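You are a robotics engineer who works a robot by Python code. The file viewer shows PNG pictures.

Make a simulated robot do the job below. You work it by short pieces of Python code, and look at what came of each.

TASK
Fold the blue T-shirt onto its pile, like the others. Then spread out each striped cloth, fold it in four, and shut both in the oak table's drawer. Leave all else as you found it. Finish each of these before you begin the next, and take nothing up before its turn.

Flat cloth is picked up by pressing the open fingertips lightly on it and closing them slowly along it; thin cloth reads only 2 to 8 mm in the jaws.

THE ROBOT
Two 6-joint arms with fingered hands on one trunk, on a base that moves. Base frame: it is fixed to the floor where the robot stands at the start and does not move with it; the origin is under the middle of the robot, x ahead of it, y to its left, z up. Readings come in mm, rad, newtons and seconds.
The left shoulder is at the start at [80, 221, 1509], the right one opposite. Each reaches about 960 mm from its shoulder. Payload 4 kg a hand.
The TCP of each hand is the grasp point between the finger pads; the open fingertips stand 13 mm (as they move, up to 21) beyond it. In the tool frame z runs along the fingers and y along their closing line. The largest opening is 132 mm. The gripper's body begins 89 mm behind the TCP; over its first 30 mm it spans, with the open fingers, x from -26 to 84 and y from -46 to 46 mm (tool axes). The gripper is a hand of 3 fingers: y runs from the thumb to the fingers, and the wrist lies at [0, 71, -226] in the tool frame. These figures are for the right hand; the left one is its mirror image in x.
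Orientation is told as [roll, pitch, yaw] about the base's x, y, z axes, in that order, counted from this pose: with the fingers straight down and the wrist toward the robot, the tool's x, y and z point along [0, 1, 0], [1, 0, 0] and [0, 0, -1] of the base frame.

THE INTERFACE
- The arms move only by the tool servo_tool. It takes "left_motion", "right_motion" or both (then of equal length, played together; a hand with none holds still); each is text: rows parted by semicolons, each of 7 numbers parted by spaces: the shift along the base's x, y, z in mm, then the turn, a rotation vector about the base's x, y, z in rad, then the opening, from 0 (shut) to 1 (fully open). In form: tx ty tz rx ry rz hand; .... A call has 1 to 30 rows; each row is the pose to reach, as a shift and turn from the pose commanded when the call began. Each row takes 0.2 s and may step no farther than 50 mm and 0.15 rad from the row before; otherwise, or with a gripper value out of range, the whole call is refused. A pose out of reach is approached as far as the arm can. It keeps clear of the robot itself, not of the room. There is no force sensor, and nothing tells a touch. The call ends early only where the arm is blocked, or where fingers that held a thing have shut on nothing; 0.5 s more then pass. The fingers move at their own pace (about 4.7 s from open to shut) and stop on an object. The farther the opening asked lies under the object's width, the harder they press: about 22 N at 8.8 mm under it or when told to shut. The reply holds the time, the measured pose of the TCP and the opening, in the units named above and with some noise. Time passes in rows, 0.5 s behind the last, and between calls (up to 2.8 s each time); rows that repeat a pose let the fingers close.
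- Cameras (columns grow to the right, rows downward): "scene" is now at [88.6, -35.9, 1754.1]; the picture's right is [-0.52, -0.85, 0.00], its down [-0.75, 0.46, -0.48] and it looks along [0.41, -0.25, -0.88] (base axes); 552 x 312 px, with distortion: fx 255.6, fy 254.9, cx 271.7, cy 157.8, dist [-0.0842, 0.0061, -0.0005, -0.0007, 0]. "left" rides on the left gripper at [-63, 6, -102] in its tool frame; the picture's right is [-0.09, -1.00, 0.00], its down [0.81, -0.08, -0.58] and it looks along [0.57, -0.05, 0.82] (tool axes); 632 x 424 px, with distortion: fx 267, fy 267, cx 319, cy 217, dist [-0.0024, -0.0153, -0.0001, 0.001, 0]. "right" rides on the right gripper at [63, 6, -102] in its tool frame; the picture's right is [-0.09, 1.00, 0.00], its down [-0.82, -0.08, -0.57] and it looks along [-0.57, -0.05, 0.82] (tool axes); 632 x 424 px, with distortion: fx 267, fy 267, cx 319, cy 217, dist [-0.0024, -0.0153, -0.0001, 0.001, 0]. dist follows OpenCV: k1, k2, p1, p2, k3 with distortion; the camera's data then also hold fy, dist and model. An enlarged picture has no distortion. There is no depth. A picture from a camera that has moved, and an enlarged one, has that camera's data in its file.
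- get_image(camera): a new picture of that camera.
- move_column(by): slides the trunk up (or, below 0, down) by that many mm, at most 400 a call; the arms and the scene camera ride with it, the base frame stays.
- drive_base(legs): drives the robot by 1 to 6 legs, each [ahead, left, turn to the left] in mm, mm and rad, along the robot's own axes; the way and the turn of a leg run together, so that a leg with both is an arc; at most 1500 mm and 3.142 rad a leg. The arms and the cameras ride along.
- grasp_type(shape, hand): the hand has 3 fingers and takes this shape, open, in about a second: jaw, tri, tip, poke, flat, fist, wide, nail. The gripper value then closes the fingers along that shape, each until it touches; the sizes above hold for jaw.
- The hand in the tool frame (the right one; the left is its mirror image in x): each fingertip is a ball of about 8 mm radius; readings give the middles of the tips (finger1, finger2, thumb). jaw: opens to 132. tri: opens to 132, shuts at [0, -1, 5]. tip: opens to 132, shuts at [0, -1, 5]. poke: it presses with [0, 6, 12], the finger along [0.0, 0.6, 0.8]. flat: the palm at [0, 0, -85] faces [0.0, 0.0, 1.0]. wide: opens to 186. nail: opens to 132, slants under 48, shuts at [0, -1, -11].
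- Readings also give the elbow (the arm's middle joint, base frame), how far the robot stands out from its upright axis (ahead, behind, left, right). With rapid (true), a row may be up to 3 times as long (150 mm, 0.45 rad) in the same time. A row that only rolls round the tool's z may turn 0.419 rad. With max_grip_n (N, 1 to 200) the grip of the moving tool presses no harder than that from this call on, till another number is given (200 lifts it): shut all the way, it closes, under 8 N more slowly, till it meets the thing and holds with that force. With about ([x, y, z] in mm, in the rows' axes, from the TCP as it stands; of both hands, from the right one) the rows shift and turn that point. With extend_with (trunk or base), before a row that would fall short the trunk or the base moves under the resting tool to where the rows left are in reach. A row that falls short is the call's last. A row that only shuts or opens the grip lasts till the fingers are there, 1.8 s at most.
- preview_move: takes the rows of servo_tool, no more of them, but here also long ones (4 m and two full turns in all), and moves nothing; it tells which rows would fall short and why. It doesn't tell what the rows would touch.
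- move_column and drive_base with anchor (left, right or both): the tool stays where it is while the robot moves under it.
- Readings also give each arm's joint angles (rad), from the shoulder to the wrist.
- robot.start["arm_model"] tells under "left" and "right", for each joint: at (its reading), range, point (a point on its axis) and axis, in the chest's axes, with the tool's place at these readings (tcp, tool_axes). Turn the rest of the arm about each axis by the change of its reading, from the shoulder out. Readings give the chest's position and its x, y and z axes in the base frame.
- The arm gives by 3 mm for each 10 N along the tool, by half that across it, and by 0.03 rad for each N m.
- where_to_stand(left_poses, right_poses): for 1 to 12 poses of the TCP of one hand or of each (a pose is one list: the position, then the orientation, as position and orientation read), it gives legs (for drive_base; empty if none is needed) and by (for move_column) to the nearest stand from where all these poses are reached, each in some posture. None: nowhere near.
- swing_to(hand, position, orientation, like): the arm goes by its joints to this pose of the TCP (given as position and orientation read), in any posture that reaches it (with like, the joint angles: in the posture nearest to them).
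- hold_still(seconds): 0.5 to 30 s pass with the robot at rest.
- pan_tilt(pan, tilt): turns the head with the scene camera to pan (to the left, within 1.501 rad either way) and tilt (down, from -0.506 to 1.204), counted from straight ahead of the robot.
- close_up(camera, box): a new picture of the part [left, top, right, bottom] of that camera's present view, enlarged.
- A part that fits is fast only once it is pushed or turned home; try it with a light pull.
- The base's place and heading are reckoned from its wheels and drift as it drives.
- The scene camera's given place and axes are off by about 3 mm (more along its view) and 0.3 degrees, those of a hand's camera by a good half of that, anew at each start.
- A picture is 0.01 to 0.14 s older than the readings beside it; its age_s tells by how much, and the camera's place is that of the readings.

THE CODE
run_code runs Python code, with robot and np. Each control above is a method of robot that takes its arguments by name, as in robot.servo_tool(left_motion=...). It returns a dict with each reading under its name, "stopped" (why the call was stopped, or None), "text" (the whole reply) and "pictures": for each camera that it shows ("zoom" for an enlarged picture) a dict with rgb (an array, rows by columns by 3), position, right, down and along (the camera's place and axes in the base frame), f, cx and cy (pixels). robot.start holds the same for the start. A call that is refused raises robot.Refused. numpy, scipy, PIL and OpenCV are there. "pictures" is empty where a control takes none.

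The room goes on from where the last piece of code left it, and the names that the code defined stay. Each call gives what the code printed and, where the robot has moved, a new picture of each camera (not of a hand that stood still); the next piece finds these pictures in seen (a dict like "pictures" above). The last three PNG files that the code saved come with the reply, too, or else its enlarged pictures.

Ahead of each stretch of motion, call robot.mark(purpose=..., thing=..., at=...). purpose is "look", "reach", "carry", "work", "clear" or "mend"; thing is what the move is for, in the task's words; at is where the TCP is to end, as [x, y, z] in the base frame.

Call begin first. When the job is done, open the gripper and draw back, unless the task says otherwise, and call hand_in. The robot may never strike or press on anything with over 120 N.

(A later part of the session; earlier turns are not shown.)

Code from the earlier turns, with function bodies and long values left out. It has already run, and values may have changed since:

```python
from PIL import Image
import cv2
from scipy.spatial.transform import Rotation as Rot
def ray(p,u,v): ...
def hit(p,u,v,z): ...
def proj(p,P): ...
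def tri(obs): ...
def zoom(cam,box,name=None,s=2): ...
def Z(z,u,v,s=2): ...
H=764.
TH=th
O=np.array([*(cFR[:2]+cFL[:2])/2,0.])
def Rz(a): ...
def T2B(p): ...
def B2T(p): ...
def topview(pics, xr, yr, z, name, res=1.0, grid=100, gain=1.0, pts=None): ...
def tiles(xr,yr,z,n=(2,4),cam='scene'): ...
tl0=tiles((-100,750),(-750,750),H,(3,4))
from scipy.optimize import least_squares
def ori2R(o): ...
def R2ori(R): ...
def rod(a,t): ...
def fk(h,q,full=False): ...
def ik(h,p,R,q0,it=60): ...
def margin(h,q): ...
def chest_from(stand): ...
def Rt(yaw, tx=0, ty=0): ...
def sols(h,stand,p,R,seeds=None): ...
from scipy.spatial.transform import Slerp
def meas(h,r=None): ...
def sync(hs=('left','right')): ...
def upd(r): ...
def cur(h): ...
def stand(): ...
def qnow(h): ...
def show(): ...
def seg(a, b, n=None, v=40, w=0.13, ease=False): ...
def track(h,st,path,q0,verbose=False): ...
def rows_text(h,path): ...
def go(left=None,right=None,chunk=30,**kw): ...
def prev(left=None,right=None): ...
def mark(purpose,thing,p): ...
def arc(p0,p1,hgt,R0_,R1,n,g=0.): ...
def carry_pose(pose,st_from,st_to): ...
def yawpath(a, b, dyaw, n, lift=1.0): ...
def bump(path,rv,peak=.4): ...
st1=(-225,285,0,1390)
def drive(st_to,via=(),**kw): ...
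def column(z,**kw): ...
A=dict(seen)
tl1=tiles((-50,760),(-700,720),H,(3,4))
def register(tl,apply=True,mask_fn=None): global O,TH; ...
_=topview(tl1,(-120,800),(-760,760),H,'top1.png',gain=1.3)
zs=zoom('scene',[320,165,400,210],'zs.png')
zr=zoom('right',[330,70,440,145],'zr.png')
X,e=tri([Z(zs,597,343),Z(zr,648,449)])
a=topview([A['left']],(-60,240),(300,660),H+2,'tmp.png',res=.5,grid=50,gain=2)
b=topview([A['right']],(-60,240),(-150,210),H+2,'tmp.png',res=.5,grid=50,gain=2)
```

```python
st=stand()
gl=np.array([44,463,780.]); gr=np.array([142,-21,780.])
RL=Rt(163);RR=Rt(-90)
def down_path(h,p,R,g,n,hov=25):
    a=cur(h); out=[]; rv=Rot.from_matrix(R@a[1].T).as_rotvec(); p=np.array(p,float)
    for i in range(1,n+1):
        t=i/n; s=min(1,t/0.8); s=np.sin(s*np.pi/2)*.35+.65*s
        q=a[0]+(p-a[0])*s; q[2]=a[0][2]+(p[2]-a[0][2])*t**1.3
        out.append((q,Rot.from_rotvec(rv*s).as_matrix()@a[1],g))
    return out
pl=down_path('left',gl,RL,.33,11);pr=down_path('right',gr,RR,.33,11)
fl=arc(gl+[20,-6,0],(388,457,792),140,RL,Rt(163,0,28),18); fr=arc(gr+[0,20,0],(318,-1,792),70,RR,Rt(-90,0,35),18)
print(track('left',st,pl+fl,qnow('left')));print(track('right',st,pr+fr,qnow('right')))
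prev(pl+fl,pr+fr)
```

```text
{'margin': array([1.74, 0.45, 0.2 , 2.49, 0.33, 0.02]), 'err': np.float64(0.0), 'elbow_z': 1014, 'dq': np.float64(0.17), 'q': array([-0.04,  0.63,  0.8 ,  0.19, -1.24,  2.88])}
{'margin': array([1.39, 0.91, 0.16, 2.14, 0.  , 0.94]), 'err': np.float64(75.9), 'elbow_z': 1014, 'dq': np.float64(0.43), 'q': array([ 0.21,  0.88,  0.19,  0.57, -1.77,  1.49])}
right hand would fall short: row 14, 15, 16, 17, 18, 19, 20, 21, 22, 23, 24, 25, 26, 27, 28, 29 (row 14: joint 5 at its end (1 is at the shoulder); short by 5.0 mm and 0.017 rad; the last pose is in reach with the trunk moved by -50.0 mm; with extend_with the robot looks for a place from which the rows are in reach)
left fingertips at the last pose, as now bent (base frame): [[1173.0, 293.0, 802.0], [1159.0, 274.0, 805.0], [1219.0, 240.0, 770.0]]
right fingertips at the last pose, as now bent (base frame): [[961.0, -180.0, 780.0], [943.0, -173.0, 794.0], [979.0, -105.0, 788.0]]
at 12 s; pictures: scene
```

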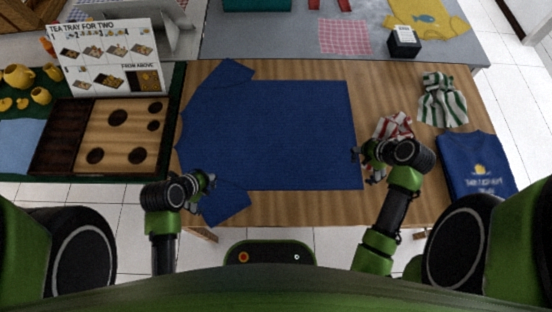

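```python
def arc(p0,p1,hgt,R0_,R1,n,g=0.,pw=1.):
    p0=np.array(p0,float);p1=np.array(p1,float);rv=Rot.from_matrix(R1@R0_.T).as_rotvec();out=[]
    for i in range(1,n+1):
        t=i/n; ph=np.pi*t; s=(1-np.cos(ph))/2
        out.append((p0+(p1-p0)*s+np.array([0,0,hgt*np.sin(ph)]),Rot.from_rotvec(rv*t**pw).as_matrix()@R0_,g))
    return out
for yaw in (-95,-102,-110):
  for tilt in (20,28):
    for pw in (1,2):
      RR=Rt(yaw);pr=down_path('right',gr,RR,.33,11);fr=arc(gr+[0,20,0],(318,-1,792),65,RR,Rt(yaw,0,tilt),18,pw=pw)
      print(yaw,tilt,pw,track('right',st,pr+fr,qnow('right')))
```

```text
-95 20 1 {'margin': array([1.38, 0.91, 0.42, 2.14, 0.  , 0.93]), 'err': np.float64(14.2), 'elbow_z': 1014, 'dq': np.float64(0.11), 'q': array([ 0.23,  0.52,  0.93,  0.64, -1.84,  1.6 ])}
-95 20 2 {'margin': array([1.38, 0.91, 0.42, 2.14, 0.02, 0.93]), 'err': np.float64(0.0), 'elbow_z': 1014, 'dq': np.float64(0.11), 'q': array([ 0.23,  0.52,  0.93,  0.64, -1.84,  1.6 ])}
-95 28 1 {'margin': array([1.38, 0.91, 0.42, 2.14, 0.  , 0.93]), 'err': np.float64(31.3), 'elbow_z': 1014, 'dq': np.float64(0.15), 'q': array([ 0.22,  0.67,  0.64,  0.61, -1.82,  1.61])}
-95 28 2 {'margin': array([1.38, 0.91, 0.42, 2.14, 0.  , 0.93]), 'err': np.float64(0.5), 'elbow_z': 1014, 'dq': np.float64(0.2), 'q': array([ 0.22,  0.67,  0.64,  0.61, -1.82,  1.61])}
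-102 20 1 {'margin': array([1.38, 0.91, 0.42, 2.15, 0.04, 0.92]), 'err': np.float64(0.0), 'elbow_z': 1014, 'dq': np.float64(0.1), 'q': array([ 0.23,  0.48,  1.  ,  0.64, -1.78,  1.71])}
-102 20 2 {'margin': array([1.38, 0.91, 0.42, 2.14, 0.09, 0.92]), 'err': np.float64(0.0), 'elbow_z': 1014, 'dq': np.float64(0.1), 'q': array([ 0.23,  0.48,  1.  ,  0.64, -1.78,  1.71])}
-102 28 1 {'margin': array([1.38, 0.91, 0.42, 2.15, 0.01, 0.92]), 'err': np.float64(0.0), 'elbow_z': 1014, 'dq': np.float64(0.13), 'q': array([ 0.22,  0.62,  0.74,  0.61, -1.78,  1.73])}
-102 28 2 {'margin': array([1.38, 0.91, 0.42, 2.14, 0.07, 0.92]), 'err': np.float64(0.0), 'elbow_z': 1014, 'dq': np.float64(0.17), 'q': array([ 0.22,  0.62,  0.74,  0.61, -1.78,  1.73])}
-110 20 1 {'margin': array([1.37, 0.9 , 0.41, 2.15, 0.12, 0.9 ]), 'err': np.float64(0.0), 'elbow_z': 1014, 'dq': np.float64(0.08), 'q': array([ 0.23,  0.45,  1.06,  0.62, -1.72,  1.83])}
-110 20 2 {'margin': array([1.37, 0.9 , 0.41, 2.15, 0.17, 0.9 ]), 'err': np.float64(0.0), 'elbow_z': 1014, 'dq': np.float64(0.1), 'q': array([ 0.23,  0.45,  1.06,  0.62, -1.72,  1.83])}
-110 28 1 {'margin': array([1.37, 0.9 , 0.41, 2.15, 0.08, 0.9 ]), 'err': np.float64(0.0), 'elbow_z': 1014, 'dq': np.float64(0.11), 'q': array([ 0.22,  0.57,  0.83,  0.6 , -1.73,  1.86])}
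-110 28 2 {'margin': array([1.37, 0.9 , 0.41, 2.15, 0.15, 0.9 ]), 'err': np.float64(0.0), 'elbow_z': 1014, 'dq': np.float64(0.15), 'q': array([ 0.22,  0.57,  0.83,  0.6 , -1.73,  1.86])}
at 12 s; pictures: none, as the robot has not moved
```

```python
RR=Rt(-100);RL=Rt(160)
gl=np.array([44,462,779.]); gr=np.array([147,-20,779.])
pl=down_path('left',gl,RL,.33,10);pr=down_path('right',gr,RR,.33,10)
mark('reach','blue T-shirt',gl)
go(pl,pr);show()
```

```text
left meas [ 43.5 461.9 777.8] cmd [ 44. 462. 779.] z [-0.  0. -1.] yaw 160 w 42.2 q [-0.09 -0.69  2.16  0.23 -0.8   2.78] tips [[-11.8, 29.8, 6.4], [12.3, 30.5, 5.7], [-0.1, -31.1, 4.3]]
right meas [146.9 -20.5 777.5] cmd [147. -20. 779.] z [ 0. -0. -1.] yaw -100 w 42.5 q [ 0.48 -0.17  1.82  0.69 -1.82  1.39] tips [[11.0, 29.6, 5.1], [-12.2, 29.5, 5.6], [-0.2, -30.7, 3.6]]
stand [-227.14  276.03    0.   1390.4 ] t 14.3
at 14 s; pictures: scene, right, left
```

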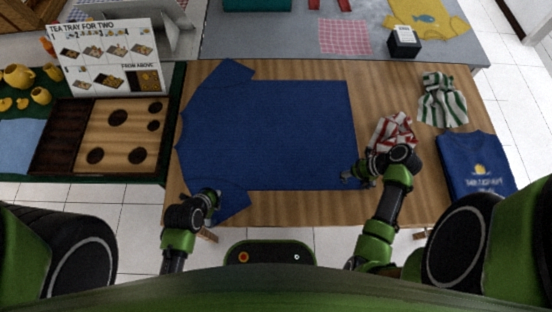

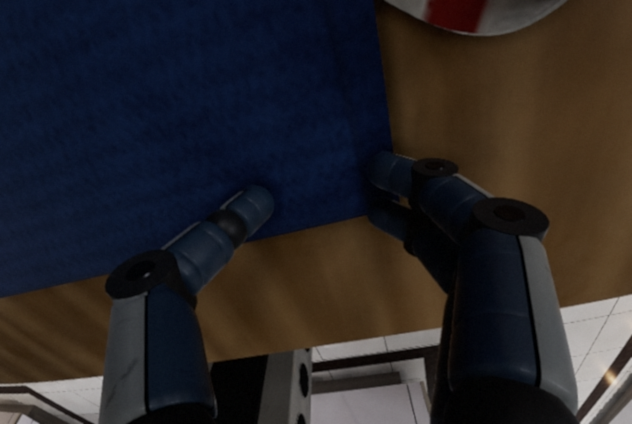

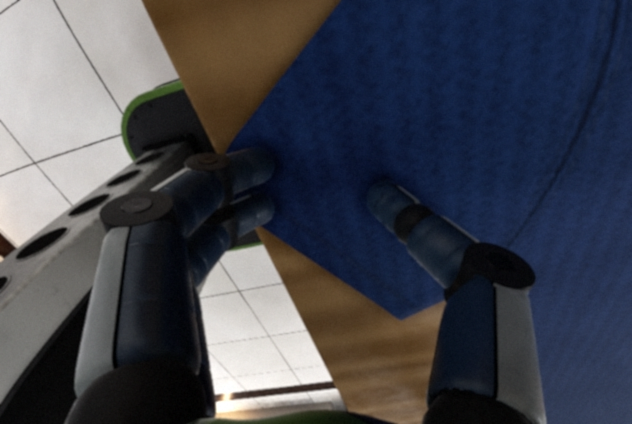

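```python
B=dict(seen)
print(tri([(A['left'],380,254),(B['left'],400,319)]))
def plane_z(p1,p2,xr,yr,zs,maskf):
    out=[]
    for z in zs:
        a=topview([p1],xr,yr,z,'/tmp/t.png',res=.5,grid=0).astype(float);b=topview([p2],xr,yr,z,'/tmp/t.png',res=.5,grid=0).astype(float)
        fa=(a[...,2]-a[...,0])/(a.sum(2)+1);fb=(b[...,2]-b[...,0])/(b.sum(2)+1)
        out.append(np.mean(np.abs(fa-fb)))
    return np.array(out)
zs_=np.arange(754,772,1.)
print(zs_);print(1000*plane_z(A['left'],B['left'],(45,95),(500,550),zs_,None));print(1000*plane_z(A['right'],B['right'],(100,150),(50,110),zs_,None));print(1000*plane_z(A['right'],B['right'],(165,195),(-75,-45),zs_,None))
a=topview([B['left']],(-60,240),(300,660),762,'/tmp/t.png',res=.5,grid=50,gain=2)
b=topview([B['right']],(-60,240),(-150,210),762,'/tmp/t.png',res=.5,grid=50,gain=2)
Image.fromarray(np.hstack([a,b])).save('hand.png')
```

```text
(array([856.25, 255.55, 758.54]), [np.float64(0.560175605380618), np.float64(0.5601756053806436)])
[754. 755. 756. 757. 758. 759. 760. 761. 762. 763. 764. 765. 766. 767. 768. 769. 770. 771.]
[139.07 139.6  139.81 140.4  140.82 141.25 141.71 142.28 143.01 143.32 144.01 144.61 145.03 145.72 146.25 146.89 147.61 148.29]
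[211.47 214.14 217.26 220.04 222.92 225.6  228.5  231.35 234.4  237.23 240.44 243.83 246.98 249.69 252.58 255.38 258.42 261.2 ]
[140.76 134.25 127.4  120.32 113.44 106.83  99.53  92.5   85.69  78.26  71.54  64.56  58.41  53.5   51.47  52.29  55.92  61.2 ]
at 14 s; pictures: t.png, hand.png
```

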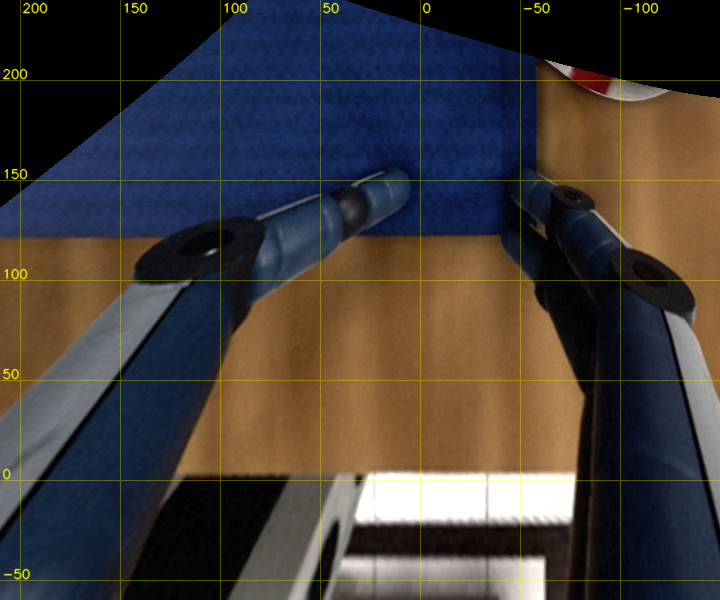

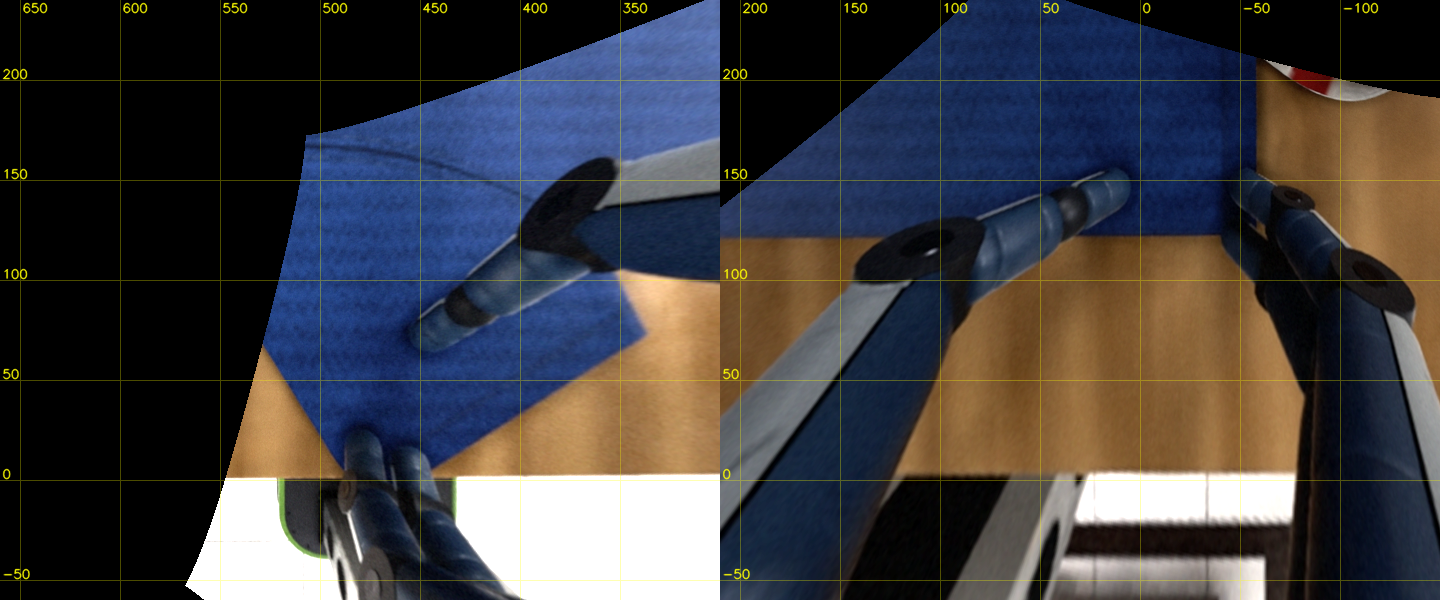

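```python
gl=np.array([44,463,773.]); gr=np.array([147,-19,773.])
mark('reach','blue T-shirt',gl)
go(seg(cur('left'),(gl,RL,.33),2),seg(cur('right'),(gr,RR,.33),2));show()
```

```text
left meas [ 44.  462.2 775.4] cmd [ 44. 463. 773.] z [-0.  0. -1.] yaw 160 w 44.0 q [-0.08 -0.69  2.15  0.24 -0.8   2.77] tips [[-12.3, 29.6, 5.2], [12.0, 30.6, 5.5], [-0.1, -31.1, 4.3]]
right meas [146.8 -19.7 775.8] cmd [147. -19. 773.] z [ 0. -0. -1.] yaw -100 w 44.0 q [ 0.47 -0.17  1.82  0.69 -1.81  1.39] tips [[11.8, 30.5, 4.3], [-10.9, 30.3, 4.7], [-0.2, -30.7, 3.6]]
stand [-228.46  275.86    0.   1390.6 ] t 15.2
at 15 s; pictures: scene
```

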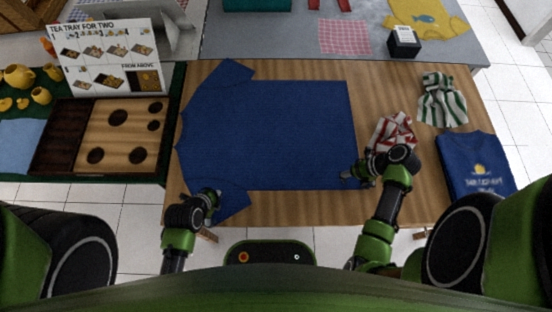

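```python
def pinch_rows(h,g0,keep=1.0,dz=0.,extra=2,step=.04):
    # keep=+1: thumb stays, -1: fingers stay, 0: symmetric
    p,R,_=cur(h); out=[]; n=int(np.ceil(g0/step)); d=-R[:,1].copy(); d[2]=0; d/=np.linalg.norm(d)
    for i in range(1,n+1):
        g=g0*(1-i/n); out.append((p+d*keep*min((g0-g)*66,g0*66-2)+np.array([0,0,dz*min(1,i/2)]),R,g))
    return out+[out[-1]]*extra
mark('work','blue T-shirt',gl)
go(pinch_rows('left',.33,1,1),pinch_rows('right',.33,1,1));show()
def handpics(name='hands.png',box=(160,60,480,300),gain=1.8,hs=('left','right')):
    ims=[np.clip(zoom(h,list(box))['rgb']*gain,0,255).astype(np.uint8) for h in hs]
    Image.fromarray(np.hstack(ims)).save(name)
handpics()
```

```text
left meas [ 61.5 456.4 773.6] cmd [ 62.6 456.2 774. ] z [-0.  0. -1.] yaw 160 w 4.1 q [-0.12 -0.64  2.12  0.2  -0.81  2.82] tips [[-11.8, 4.0, 2.4], [12.1, 4.4, 1.7], [0.6, -0.5, -1.7]]
right meas [150.3   0.1 774.5] cmd [150.4   0.5 774. ] z [ 0. -0. -1.] yaw -100 w 8.1 q [ 0.41 -0.19  1.83  0.69 -1.77  1.43] tips [[11.7, 10.2, 4.1], [-12.1, 8.6, 4.2], [0.3, -5.9, 0.4]]
stand [-227.58  276.08    0.   1390.4 ] t 18.0
at 18 s; pictures: scene, right, left, hands.png
```

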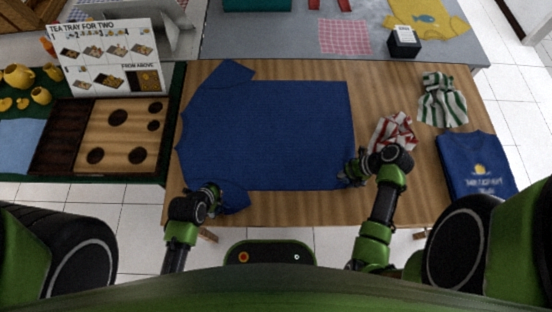

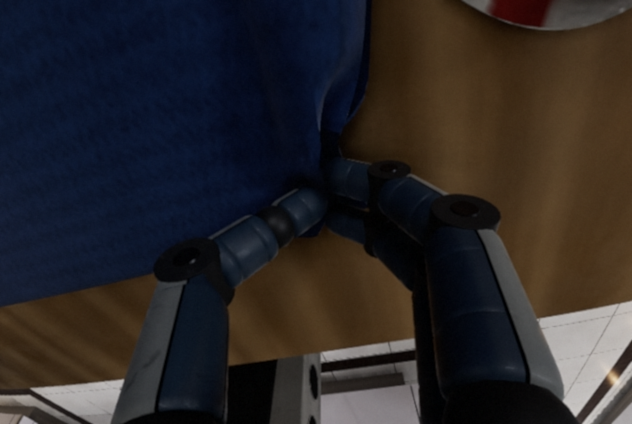

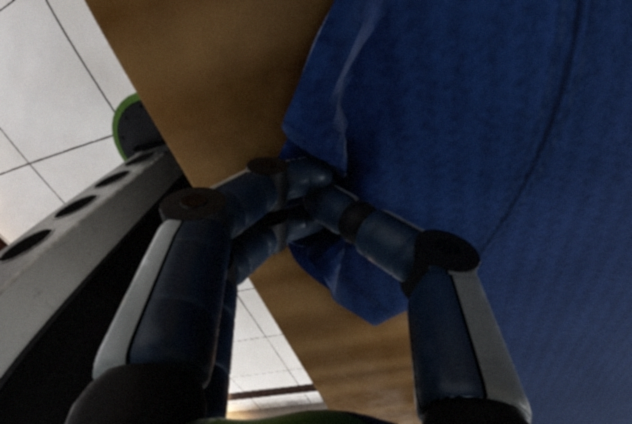

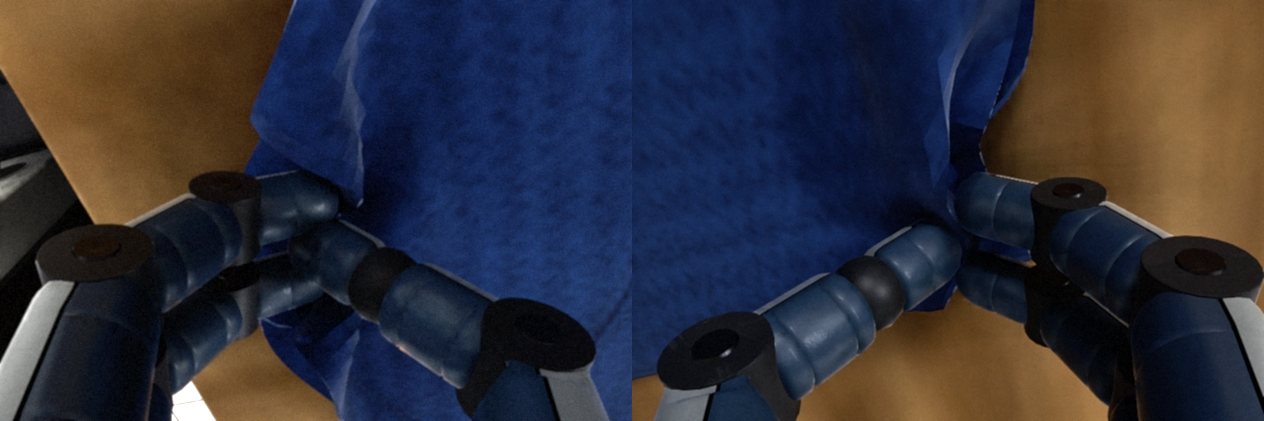

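```python
handpics('h0.png',(260,130,380,270),2.5)
aL=cur('left')[0];aR=cur('right')[0]
fl=arc(aL,(396,456,792),140,RL,Rt(160,0,25),18,pw=1.5); fr=arc(aR,(311,0,790),66,RR,Rt(-100,0,28),18,pw=2)
mark('work','blue T-shirt',fl[-1][0])
go(fl[:4],fr[:4]);show();handpics()
```

```text
left meas [101.7 455.9 865.6] cmd [101.6 456.2 866.1] z [-0.05  0.   -1.  ] yaw 160 w 0.0 q [-0.09 -0.5   2.33  0.18 -1.2   2.88] tips [[-11.8, 2.7, 3.2], [11.9, 2.7, 3.1], [-0.5, -1.0, -0.2]]
right meas [169.    0.4 817.3] cmd [169.2   0.4 818.3] z [-0.02 -0.   -1.  ] yaw -100 w 6.7 q [ 0.38 -0.13  1.9   0.71 -1.87  1.56] tips [[12.2, 6.8, 3.0], [-12.6, 7.5, 4.4], [0.1, -5.2, 0.9]]
stand [-227.05  276.07    0.   1390.4 ] t 19.6
at 20 s; pictures: scene, right, left, h0.png, hands.png
```

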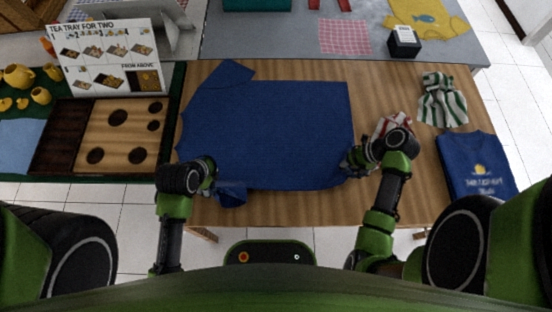

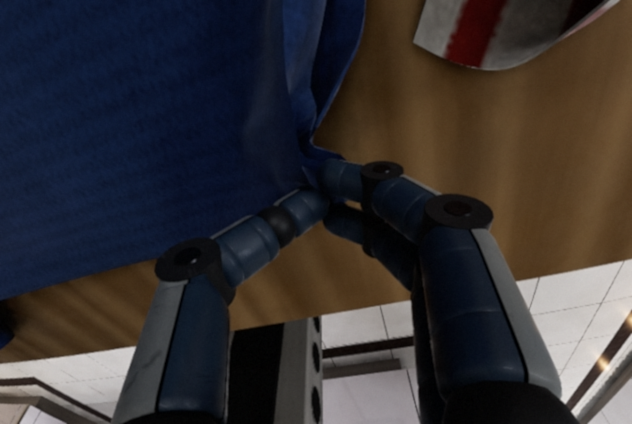

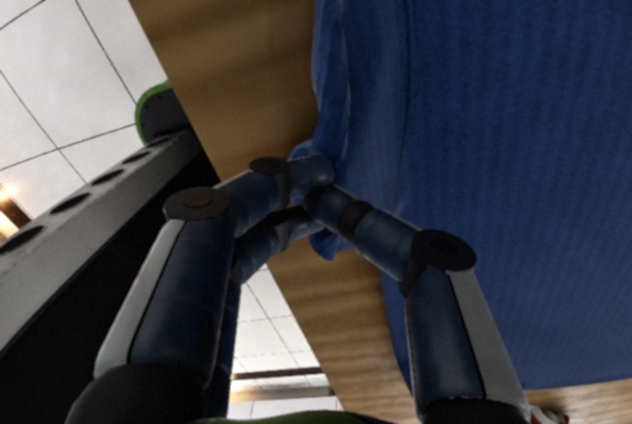

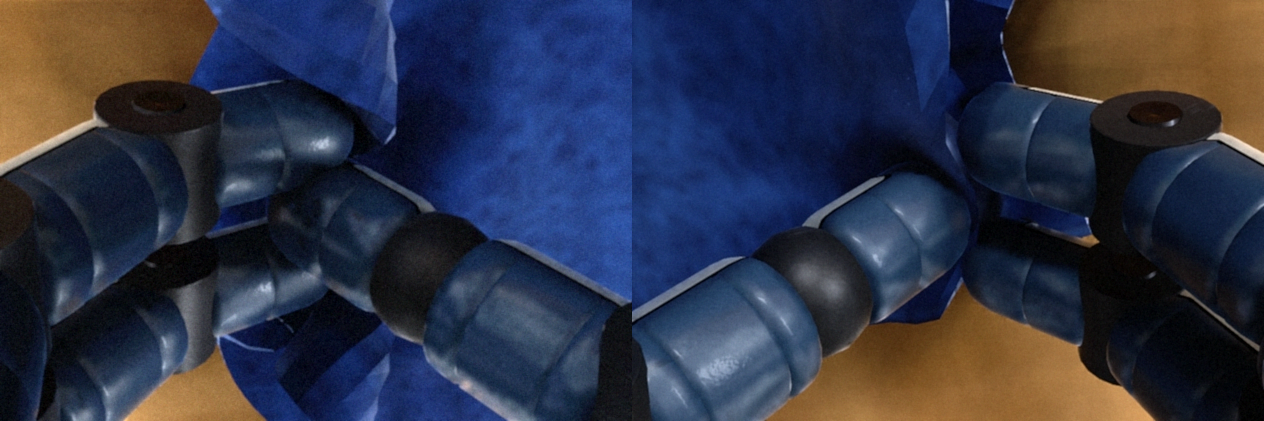

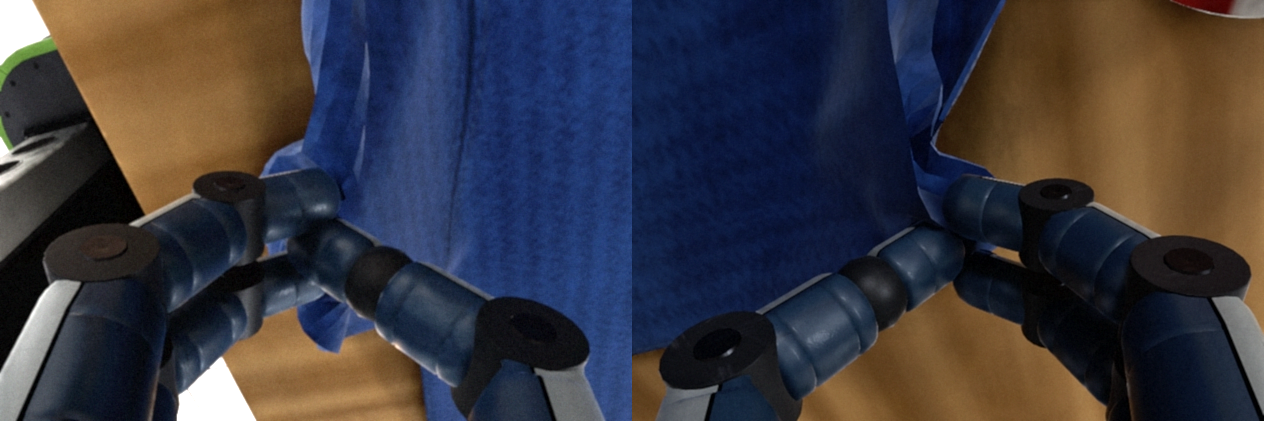

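```python
_=zoom('scene',[150,120,290,220],'a.png');_=zoom('scene',[280,120,400,210],'b.png')
```

```text
at 20 s; pictures: a.png, b.png
```

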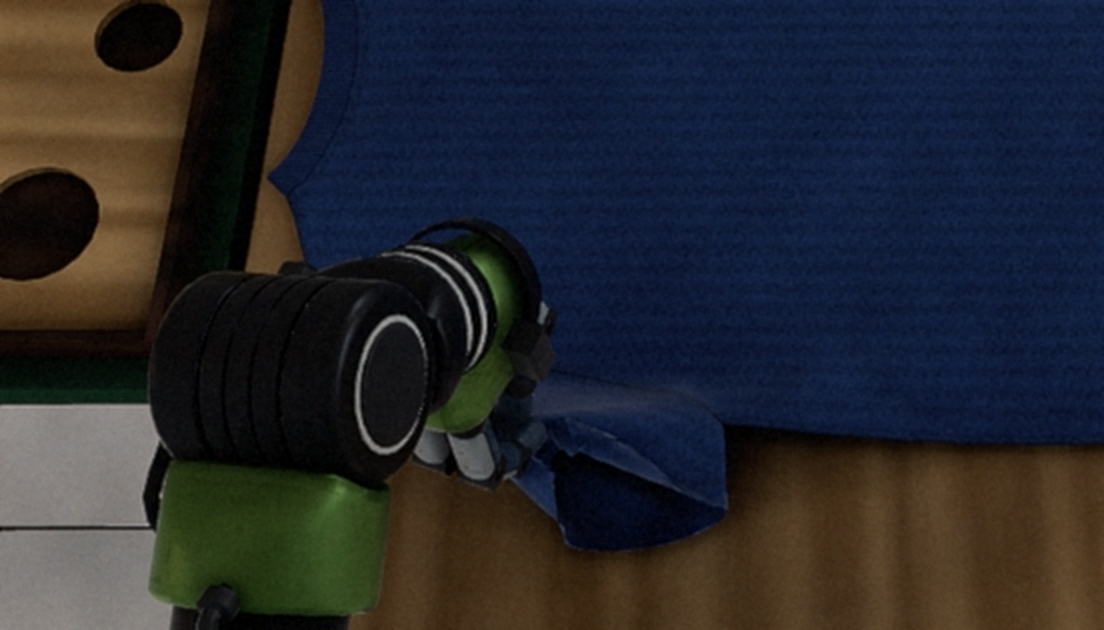

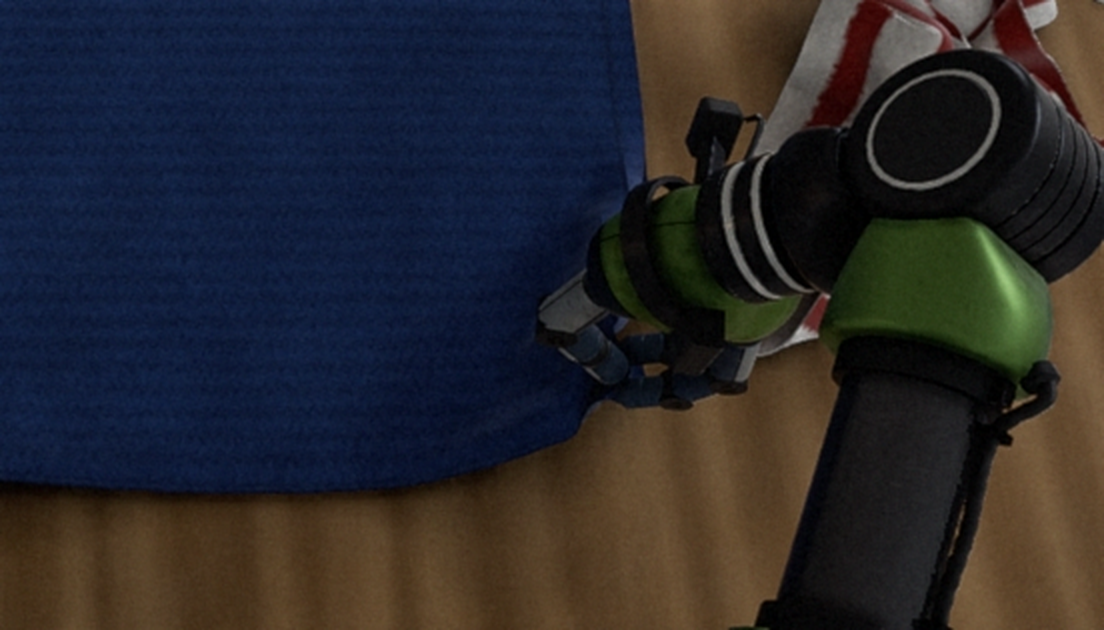

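```python
go(fl[4:13],fr[4:13]);show()
_=zoom('scene',[150,80,400,220],'a.png')
```

```text
left meas [336.5 455.6 894.7] cmd [336.5 456.  896. ] z [-0.27  0.   -0.96] yaw 159 w 0.0 q [-0.04  0.29  1.65  0.21 -1.54  2.89] tips [[-12.7, 5.6, 5.7], [11.8, 6.3, 4.5], [-0.1, -3.8, 2.0]]
right meas [281.9  -0.2 836.3] cmd [282.3   0.1 837.7] z [-0.25 -0.   -0.97] yaw -100 w 6.7 q [ 0.26  0.29  1.44  0.68 -1.94  1.77] tips [[12.2, 6.8, 3.0], [-12.6, 7.5, 4.4], [0.1, -5.2, 0.9]]
stand [-224.06  275.8     0.   1390.4 ] t 22.3
at 22 s; pictures: scene, right, left, a.png
```

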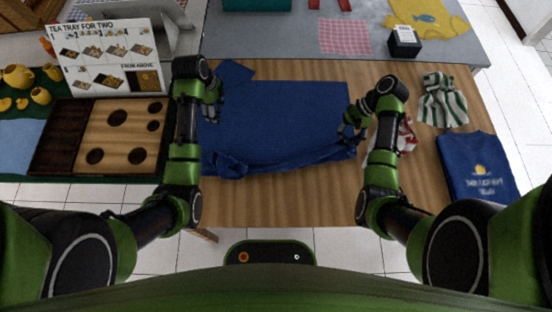

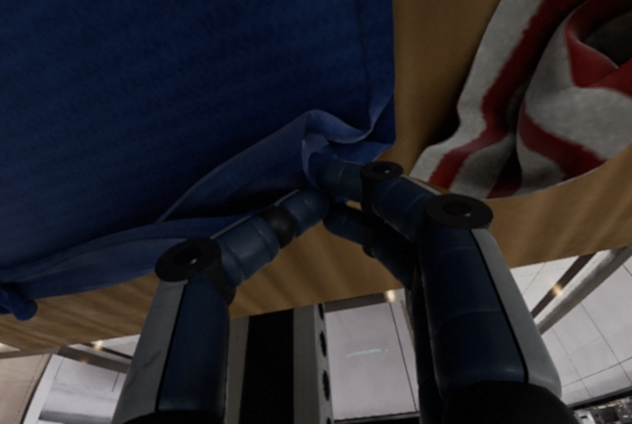

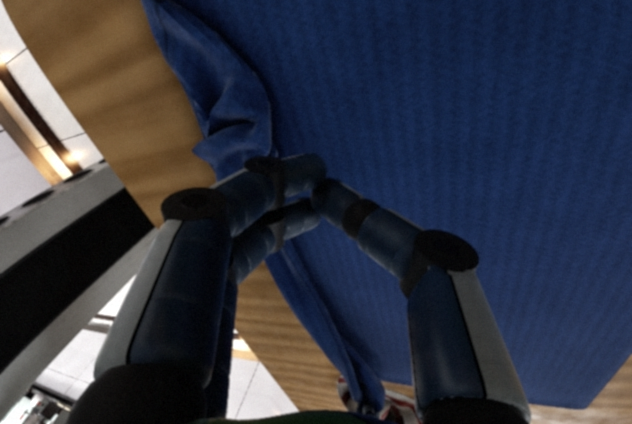

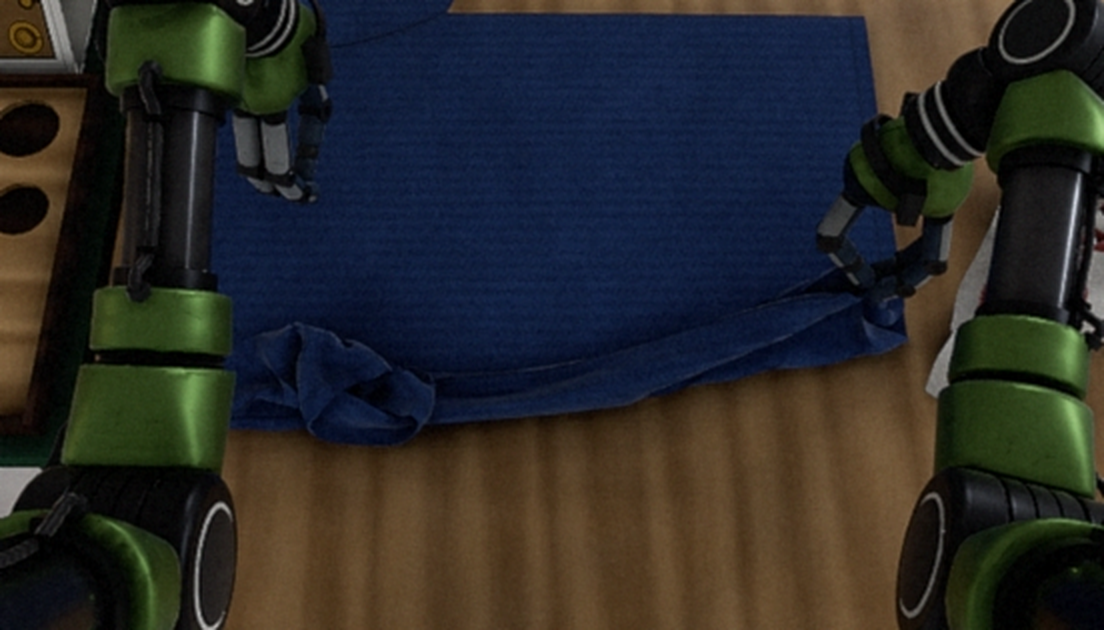

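```python
C=dict(seen)
def zoomg(cam,box,name,gain=2.2,s=2):
    z=zoom(cam,box); im=Image.fromarray(np.clip(255*(z['rgb']/255*gain)**.9,0,255).astype(np.uint8)); im.resize((im.width*s,im.height*s),Image.LANCZOS).save(name); return z
z1=zoomg('scene',[185,135,275,187],'a.png',2.6); z2=zoomg('left',[120,0,340,220],'b.png',2.2)
_=topview([C['scene'],z1],(50,350),(250,680),775,'c.png',res=.4,grid=50,gain=2.5)
```

```text
at 23 s; pictures: a.png, b.png, c.png
```

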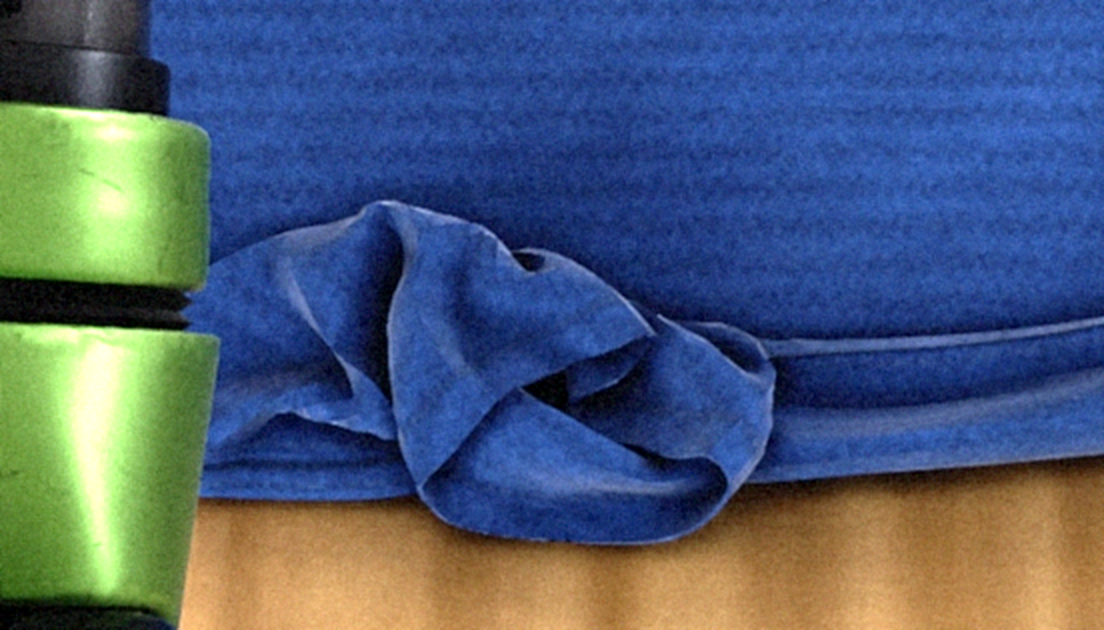

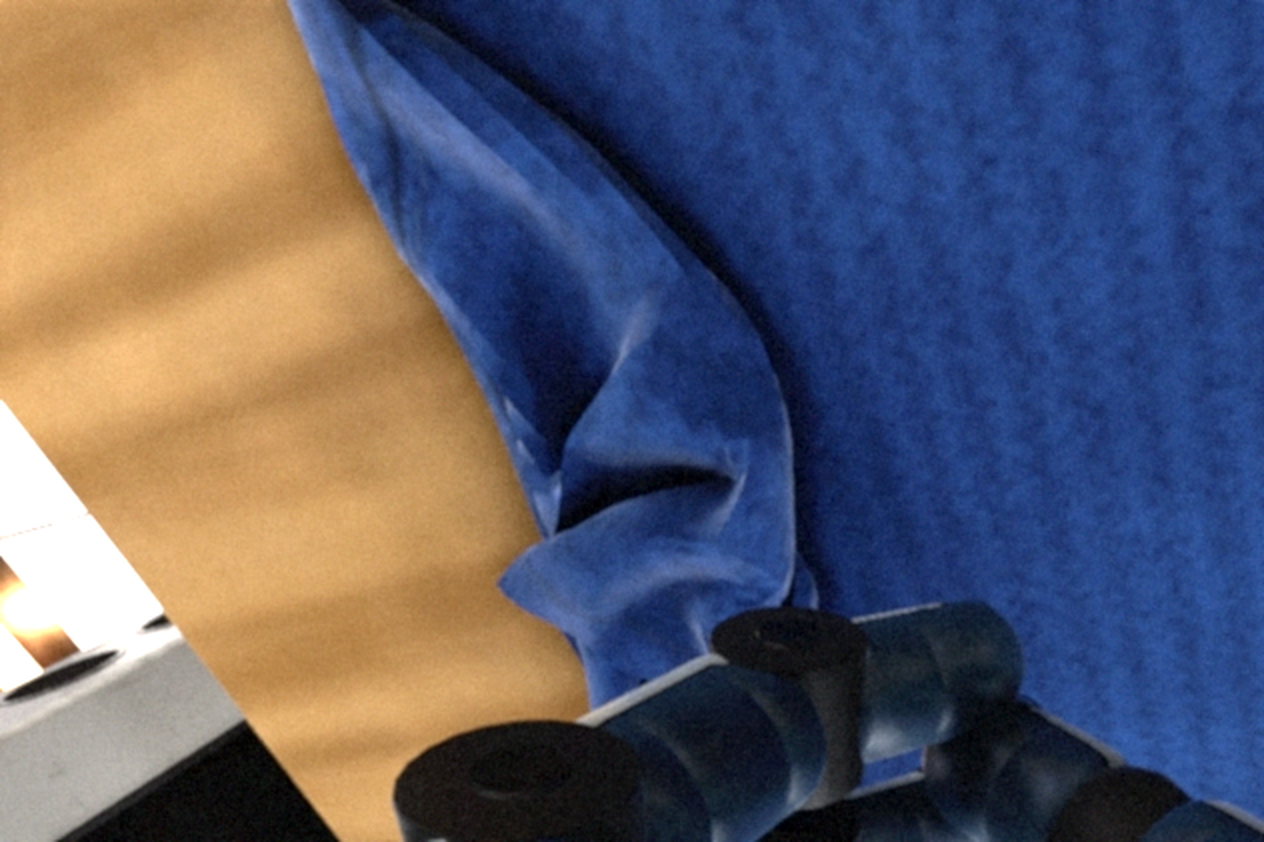

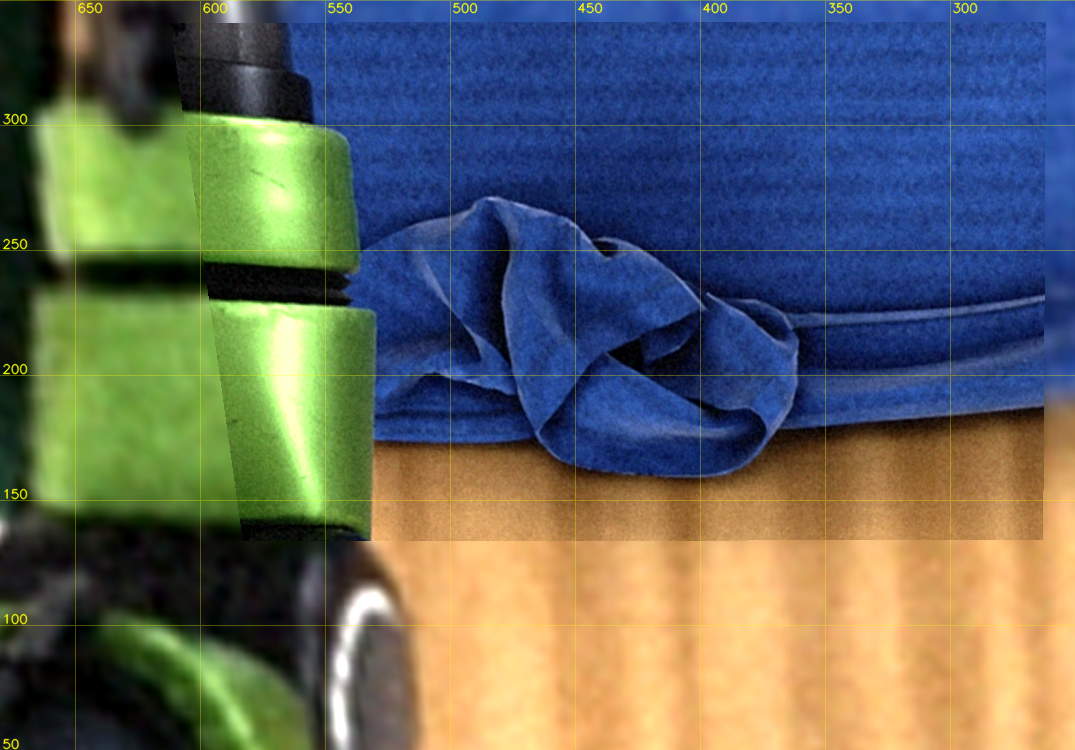

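```python
for n,a,b in [('tip',(420,490),(499,583)),('apex',(385,203),(790,585)),('fold',(288,255),(745,450)),('valley',(395,435),(555,530)),('v2',(290,412),(575,420))]:
    X,e=tri([Z(z1,*a),Z(z2,*b)]);print(n,B2T(X).round(1),np.round(e,1))
z3=zoomg('right',[0,230,160,340],'a.png',3)
```

```text
tip [172.6 458.8 788. ] [3.4 3.4]
apex [262.  463.1 808.2] [14.5 14.5]
fold [252.2 491.1 791.4] [17.6 17.6]
valley [192.2 468.3 782.2] [4.1 4.1]
v2 [204.  496.2 774.5] [10.3 10.3]
at 23 s; pictures: a.png
```

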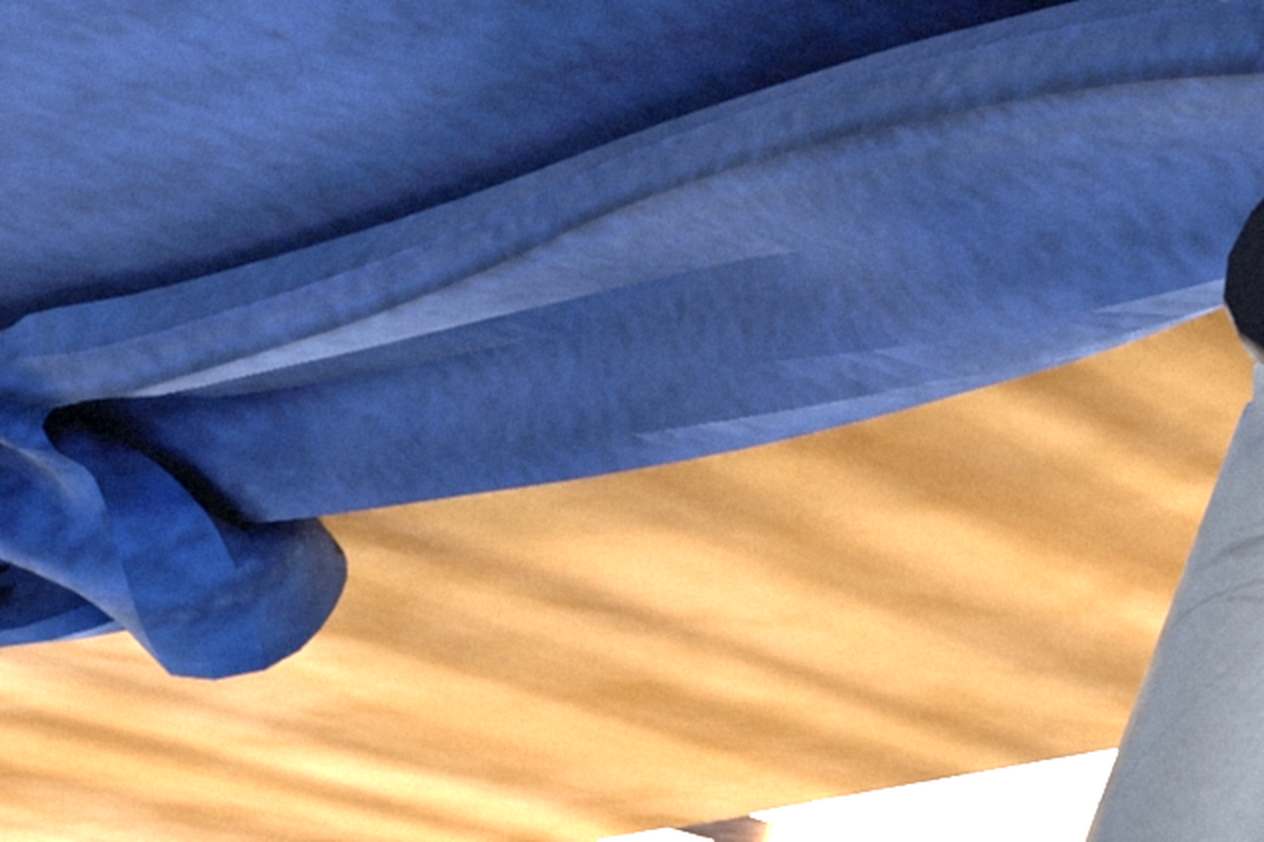

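```python
RL=Rt(105); gl=np.array([190,455,812.])
pl=down_path('left',gl,RL,.42,11)
print(track('left',stand(),pl,qnow('left')))
mark('mend','blue T-shirt',gl)
go(pl);show();handpics(hs=('left',),box=(130,40,510,320),gain=2.5)
```

```text
{'margin': array([1.79, 0.99, 0.6 , 2.18, 0.37, 0.23]), 'err': np.float64(0.0), 'elbow_z': 1014, 'dq': np.float64(0.13), 'q': array([ 0.08, -0.17,  1.91,  0.68, -1.59,  1.82])}
left meas [189.8 455.  810.7] cmd [190. 455. 812.] z [-0.  0. -1.] yaw 105 w 55.1 q [ 0.08 -0.16  1.91  0.68 -1.59  1.82] tips [[-12.3, 34.8, 5.0], [12.5, 36.7, 4.7], [0.5, -36.6, 3.5]]
right meas [282.3  -0.3 836.5] cmd [282.3   0.1 837.7] z [-0.25 -0.   -0.97] yaw -100 w 6.7 q [ 0.26  0.29  1.44  0.68 -1.94  1.76] tips [[12.2, 6.8, 3.0], [-12.6, 7.5, 4.4], [0.1, -5.2, 0.9]]
stand [-225.04  275.86    0.   1390.4 ] t 26.1
at 26 s; pictures: scene, left, hands.png
```

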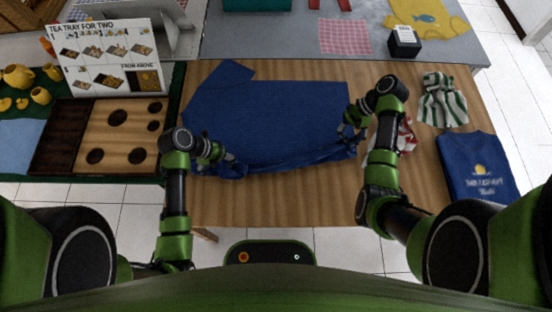

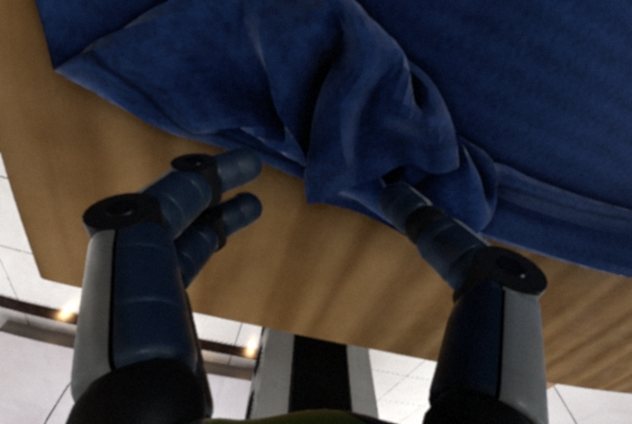

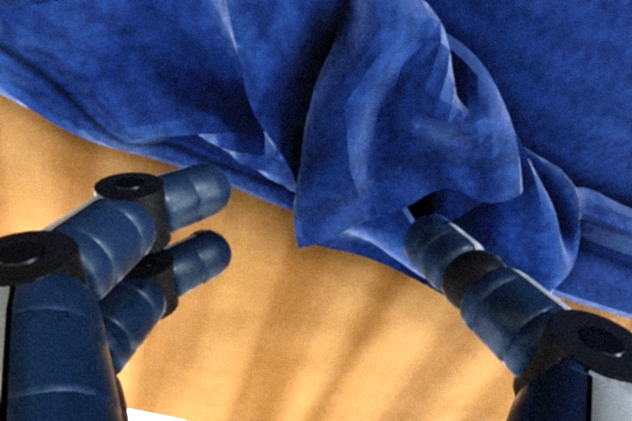

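```python
D=dict(seen)
X,e=tri([(D['left'],306,204),Z(z2,499,583)]);print(B2T(X),e)
X,e=tri([(D['left'],306,204),Z(z1,420,490)]);print(B2T(X),e)
gl=np.array([189,452,784.])
mark('mend','blue T-shirt',gl)
go(seg(cur('left'),(gl,RL,.42),3))
go(pinch_rows('left',.42,0,0,extra=3),max_grip_n=14);show();handpics(hs=('left',),box=(200,100,440,290),gain=2.5)
```

```text
[169.61 454.81 783.82] [np.float64(0.35046322147718023), np.float64(0.35046322147720005)]
[171.9  458.85 789.69] [np.float64(2.993644089479443), np.float64(2.993644089479373)]
left meas [188.8 452.3 783.3] cmd [189. 452. 784.] z [-0.  0. -1.] yaw 105 w 8.5 q [ 0.07 -0.17  1.84  0.68 -1.53  1.78] tips [[-11.9, 7.6, 4.6], [12.2, 6.5, 3.2], [-0.5, -6.2, 0.8]]
right meas [282.3  -0.3 836.6] cmd [282.3   0.1 837.7] z [-0.25 -0.   -0.97] yaw -100 w 6.7 q [ 0.26  0.29  1.44  0.68 -1.94  1.76] tips [[12.2, 6.8, 3.0], [-12.6, 7.5, 4.4], [0.1, -5.2, 0.9]]
stand [-225.14  275.82    0.   1390.4 ] t 30.3
at 30 s; pictures: scene, left, hands.png
```

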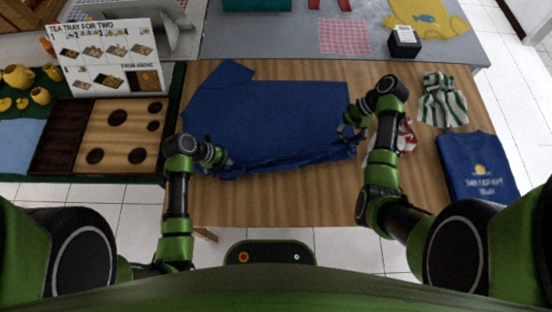

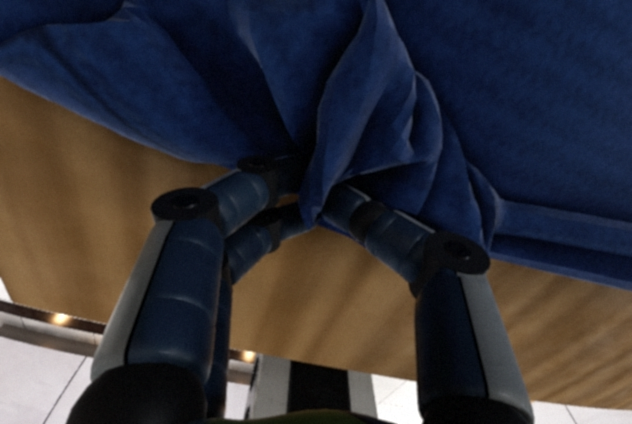

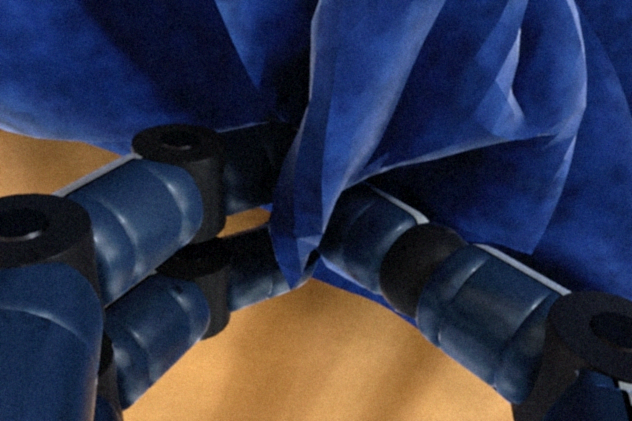

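```python
from scipy.interpolate import CubicSpline,PchipInterpolator
def spline(poses,v=35,n=None,w=.12):
    P=np.array([p[0] for p in poses],float); Rs=Rot.from_matrix(np.array([p[1] for p in poses]))
    d=np.linalg.norm(np.diff(P,axis=0),axis=1); a=(Rs[1:]*Rs[:-1].inv()).magnitude()
    s=np.r_[0,np.cumsum(np.maximum(np.maximum(d/v,a/w),1e-3))]
    if n is None: n=int(np.ceil(s[-1]*1.05))
    f=PchipInterpolator(s,P); sl=Slerp(s,Rs); out=[]
    for t in np.linspace(0,s[-1],n+1)[1:]:
        k=min(len(poses)-1,int(np.searchsorted(s,t-1e-9))); out.append((f(t),sl(min(t,s[-1])).as_matrix(),poses[k][2]))
    return out
pl=spline([cur('left'),((200,457,880),Rt(110),0),((238,465,955),Rt(115),0),((310,468,945),Rt(118,0,3),0),((375,468,900),Rt(120,0,8),0)],v=28)
print(len(pl),track('left',stand(),pl+[((445,468,790),Rt(120,0,15),0)],qnow('left')))
mark('work','blue T-shirt',(445,468,790))
go(pl);show();_=zoomg('scene',[150,80,400,220],'a.png')
```

```text
13 {'margin': array([1.78, 0.98, 0.21, 2.18, 0.18, 0.76]), 'err': np.float64(1.5), 'elbow_z': 1014, 'dq': np.float64(1.23), 'q': array([ 0.05,  0.91,  0.24,  0.66, -1.15,  1.85])}
left meas [375.1 468.6 899.5] cmd [375. 468. 900.] z [-0.14  0.   -0.99] yaw 120 w 6.7 q [ 0.06  0.4   1.49  0.6  -1.65  2.2 ] tips [[-11.9, 7.6, 4.6], [12.2, 6.5, 3.2], [-0.5, -6.2, 0.8]]
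right meas [282.3  -0.3 836.6] cmd [282.3   0.1 837.7] z [-0.25 -0.   -0.97] yaw -100 w 6.7 q [ 0.26  0.29  1.44  0.68 -1.94  1.77] tips [[12.2, 6.8, 3.0], [-12.6, 7.5, 4.4], [0.1, -5.2, 0.9]]
stand [-223.78  275.9     0.   1390.4 ] t 33.5
at 34 s; pictures: scene, left, a.png
```

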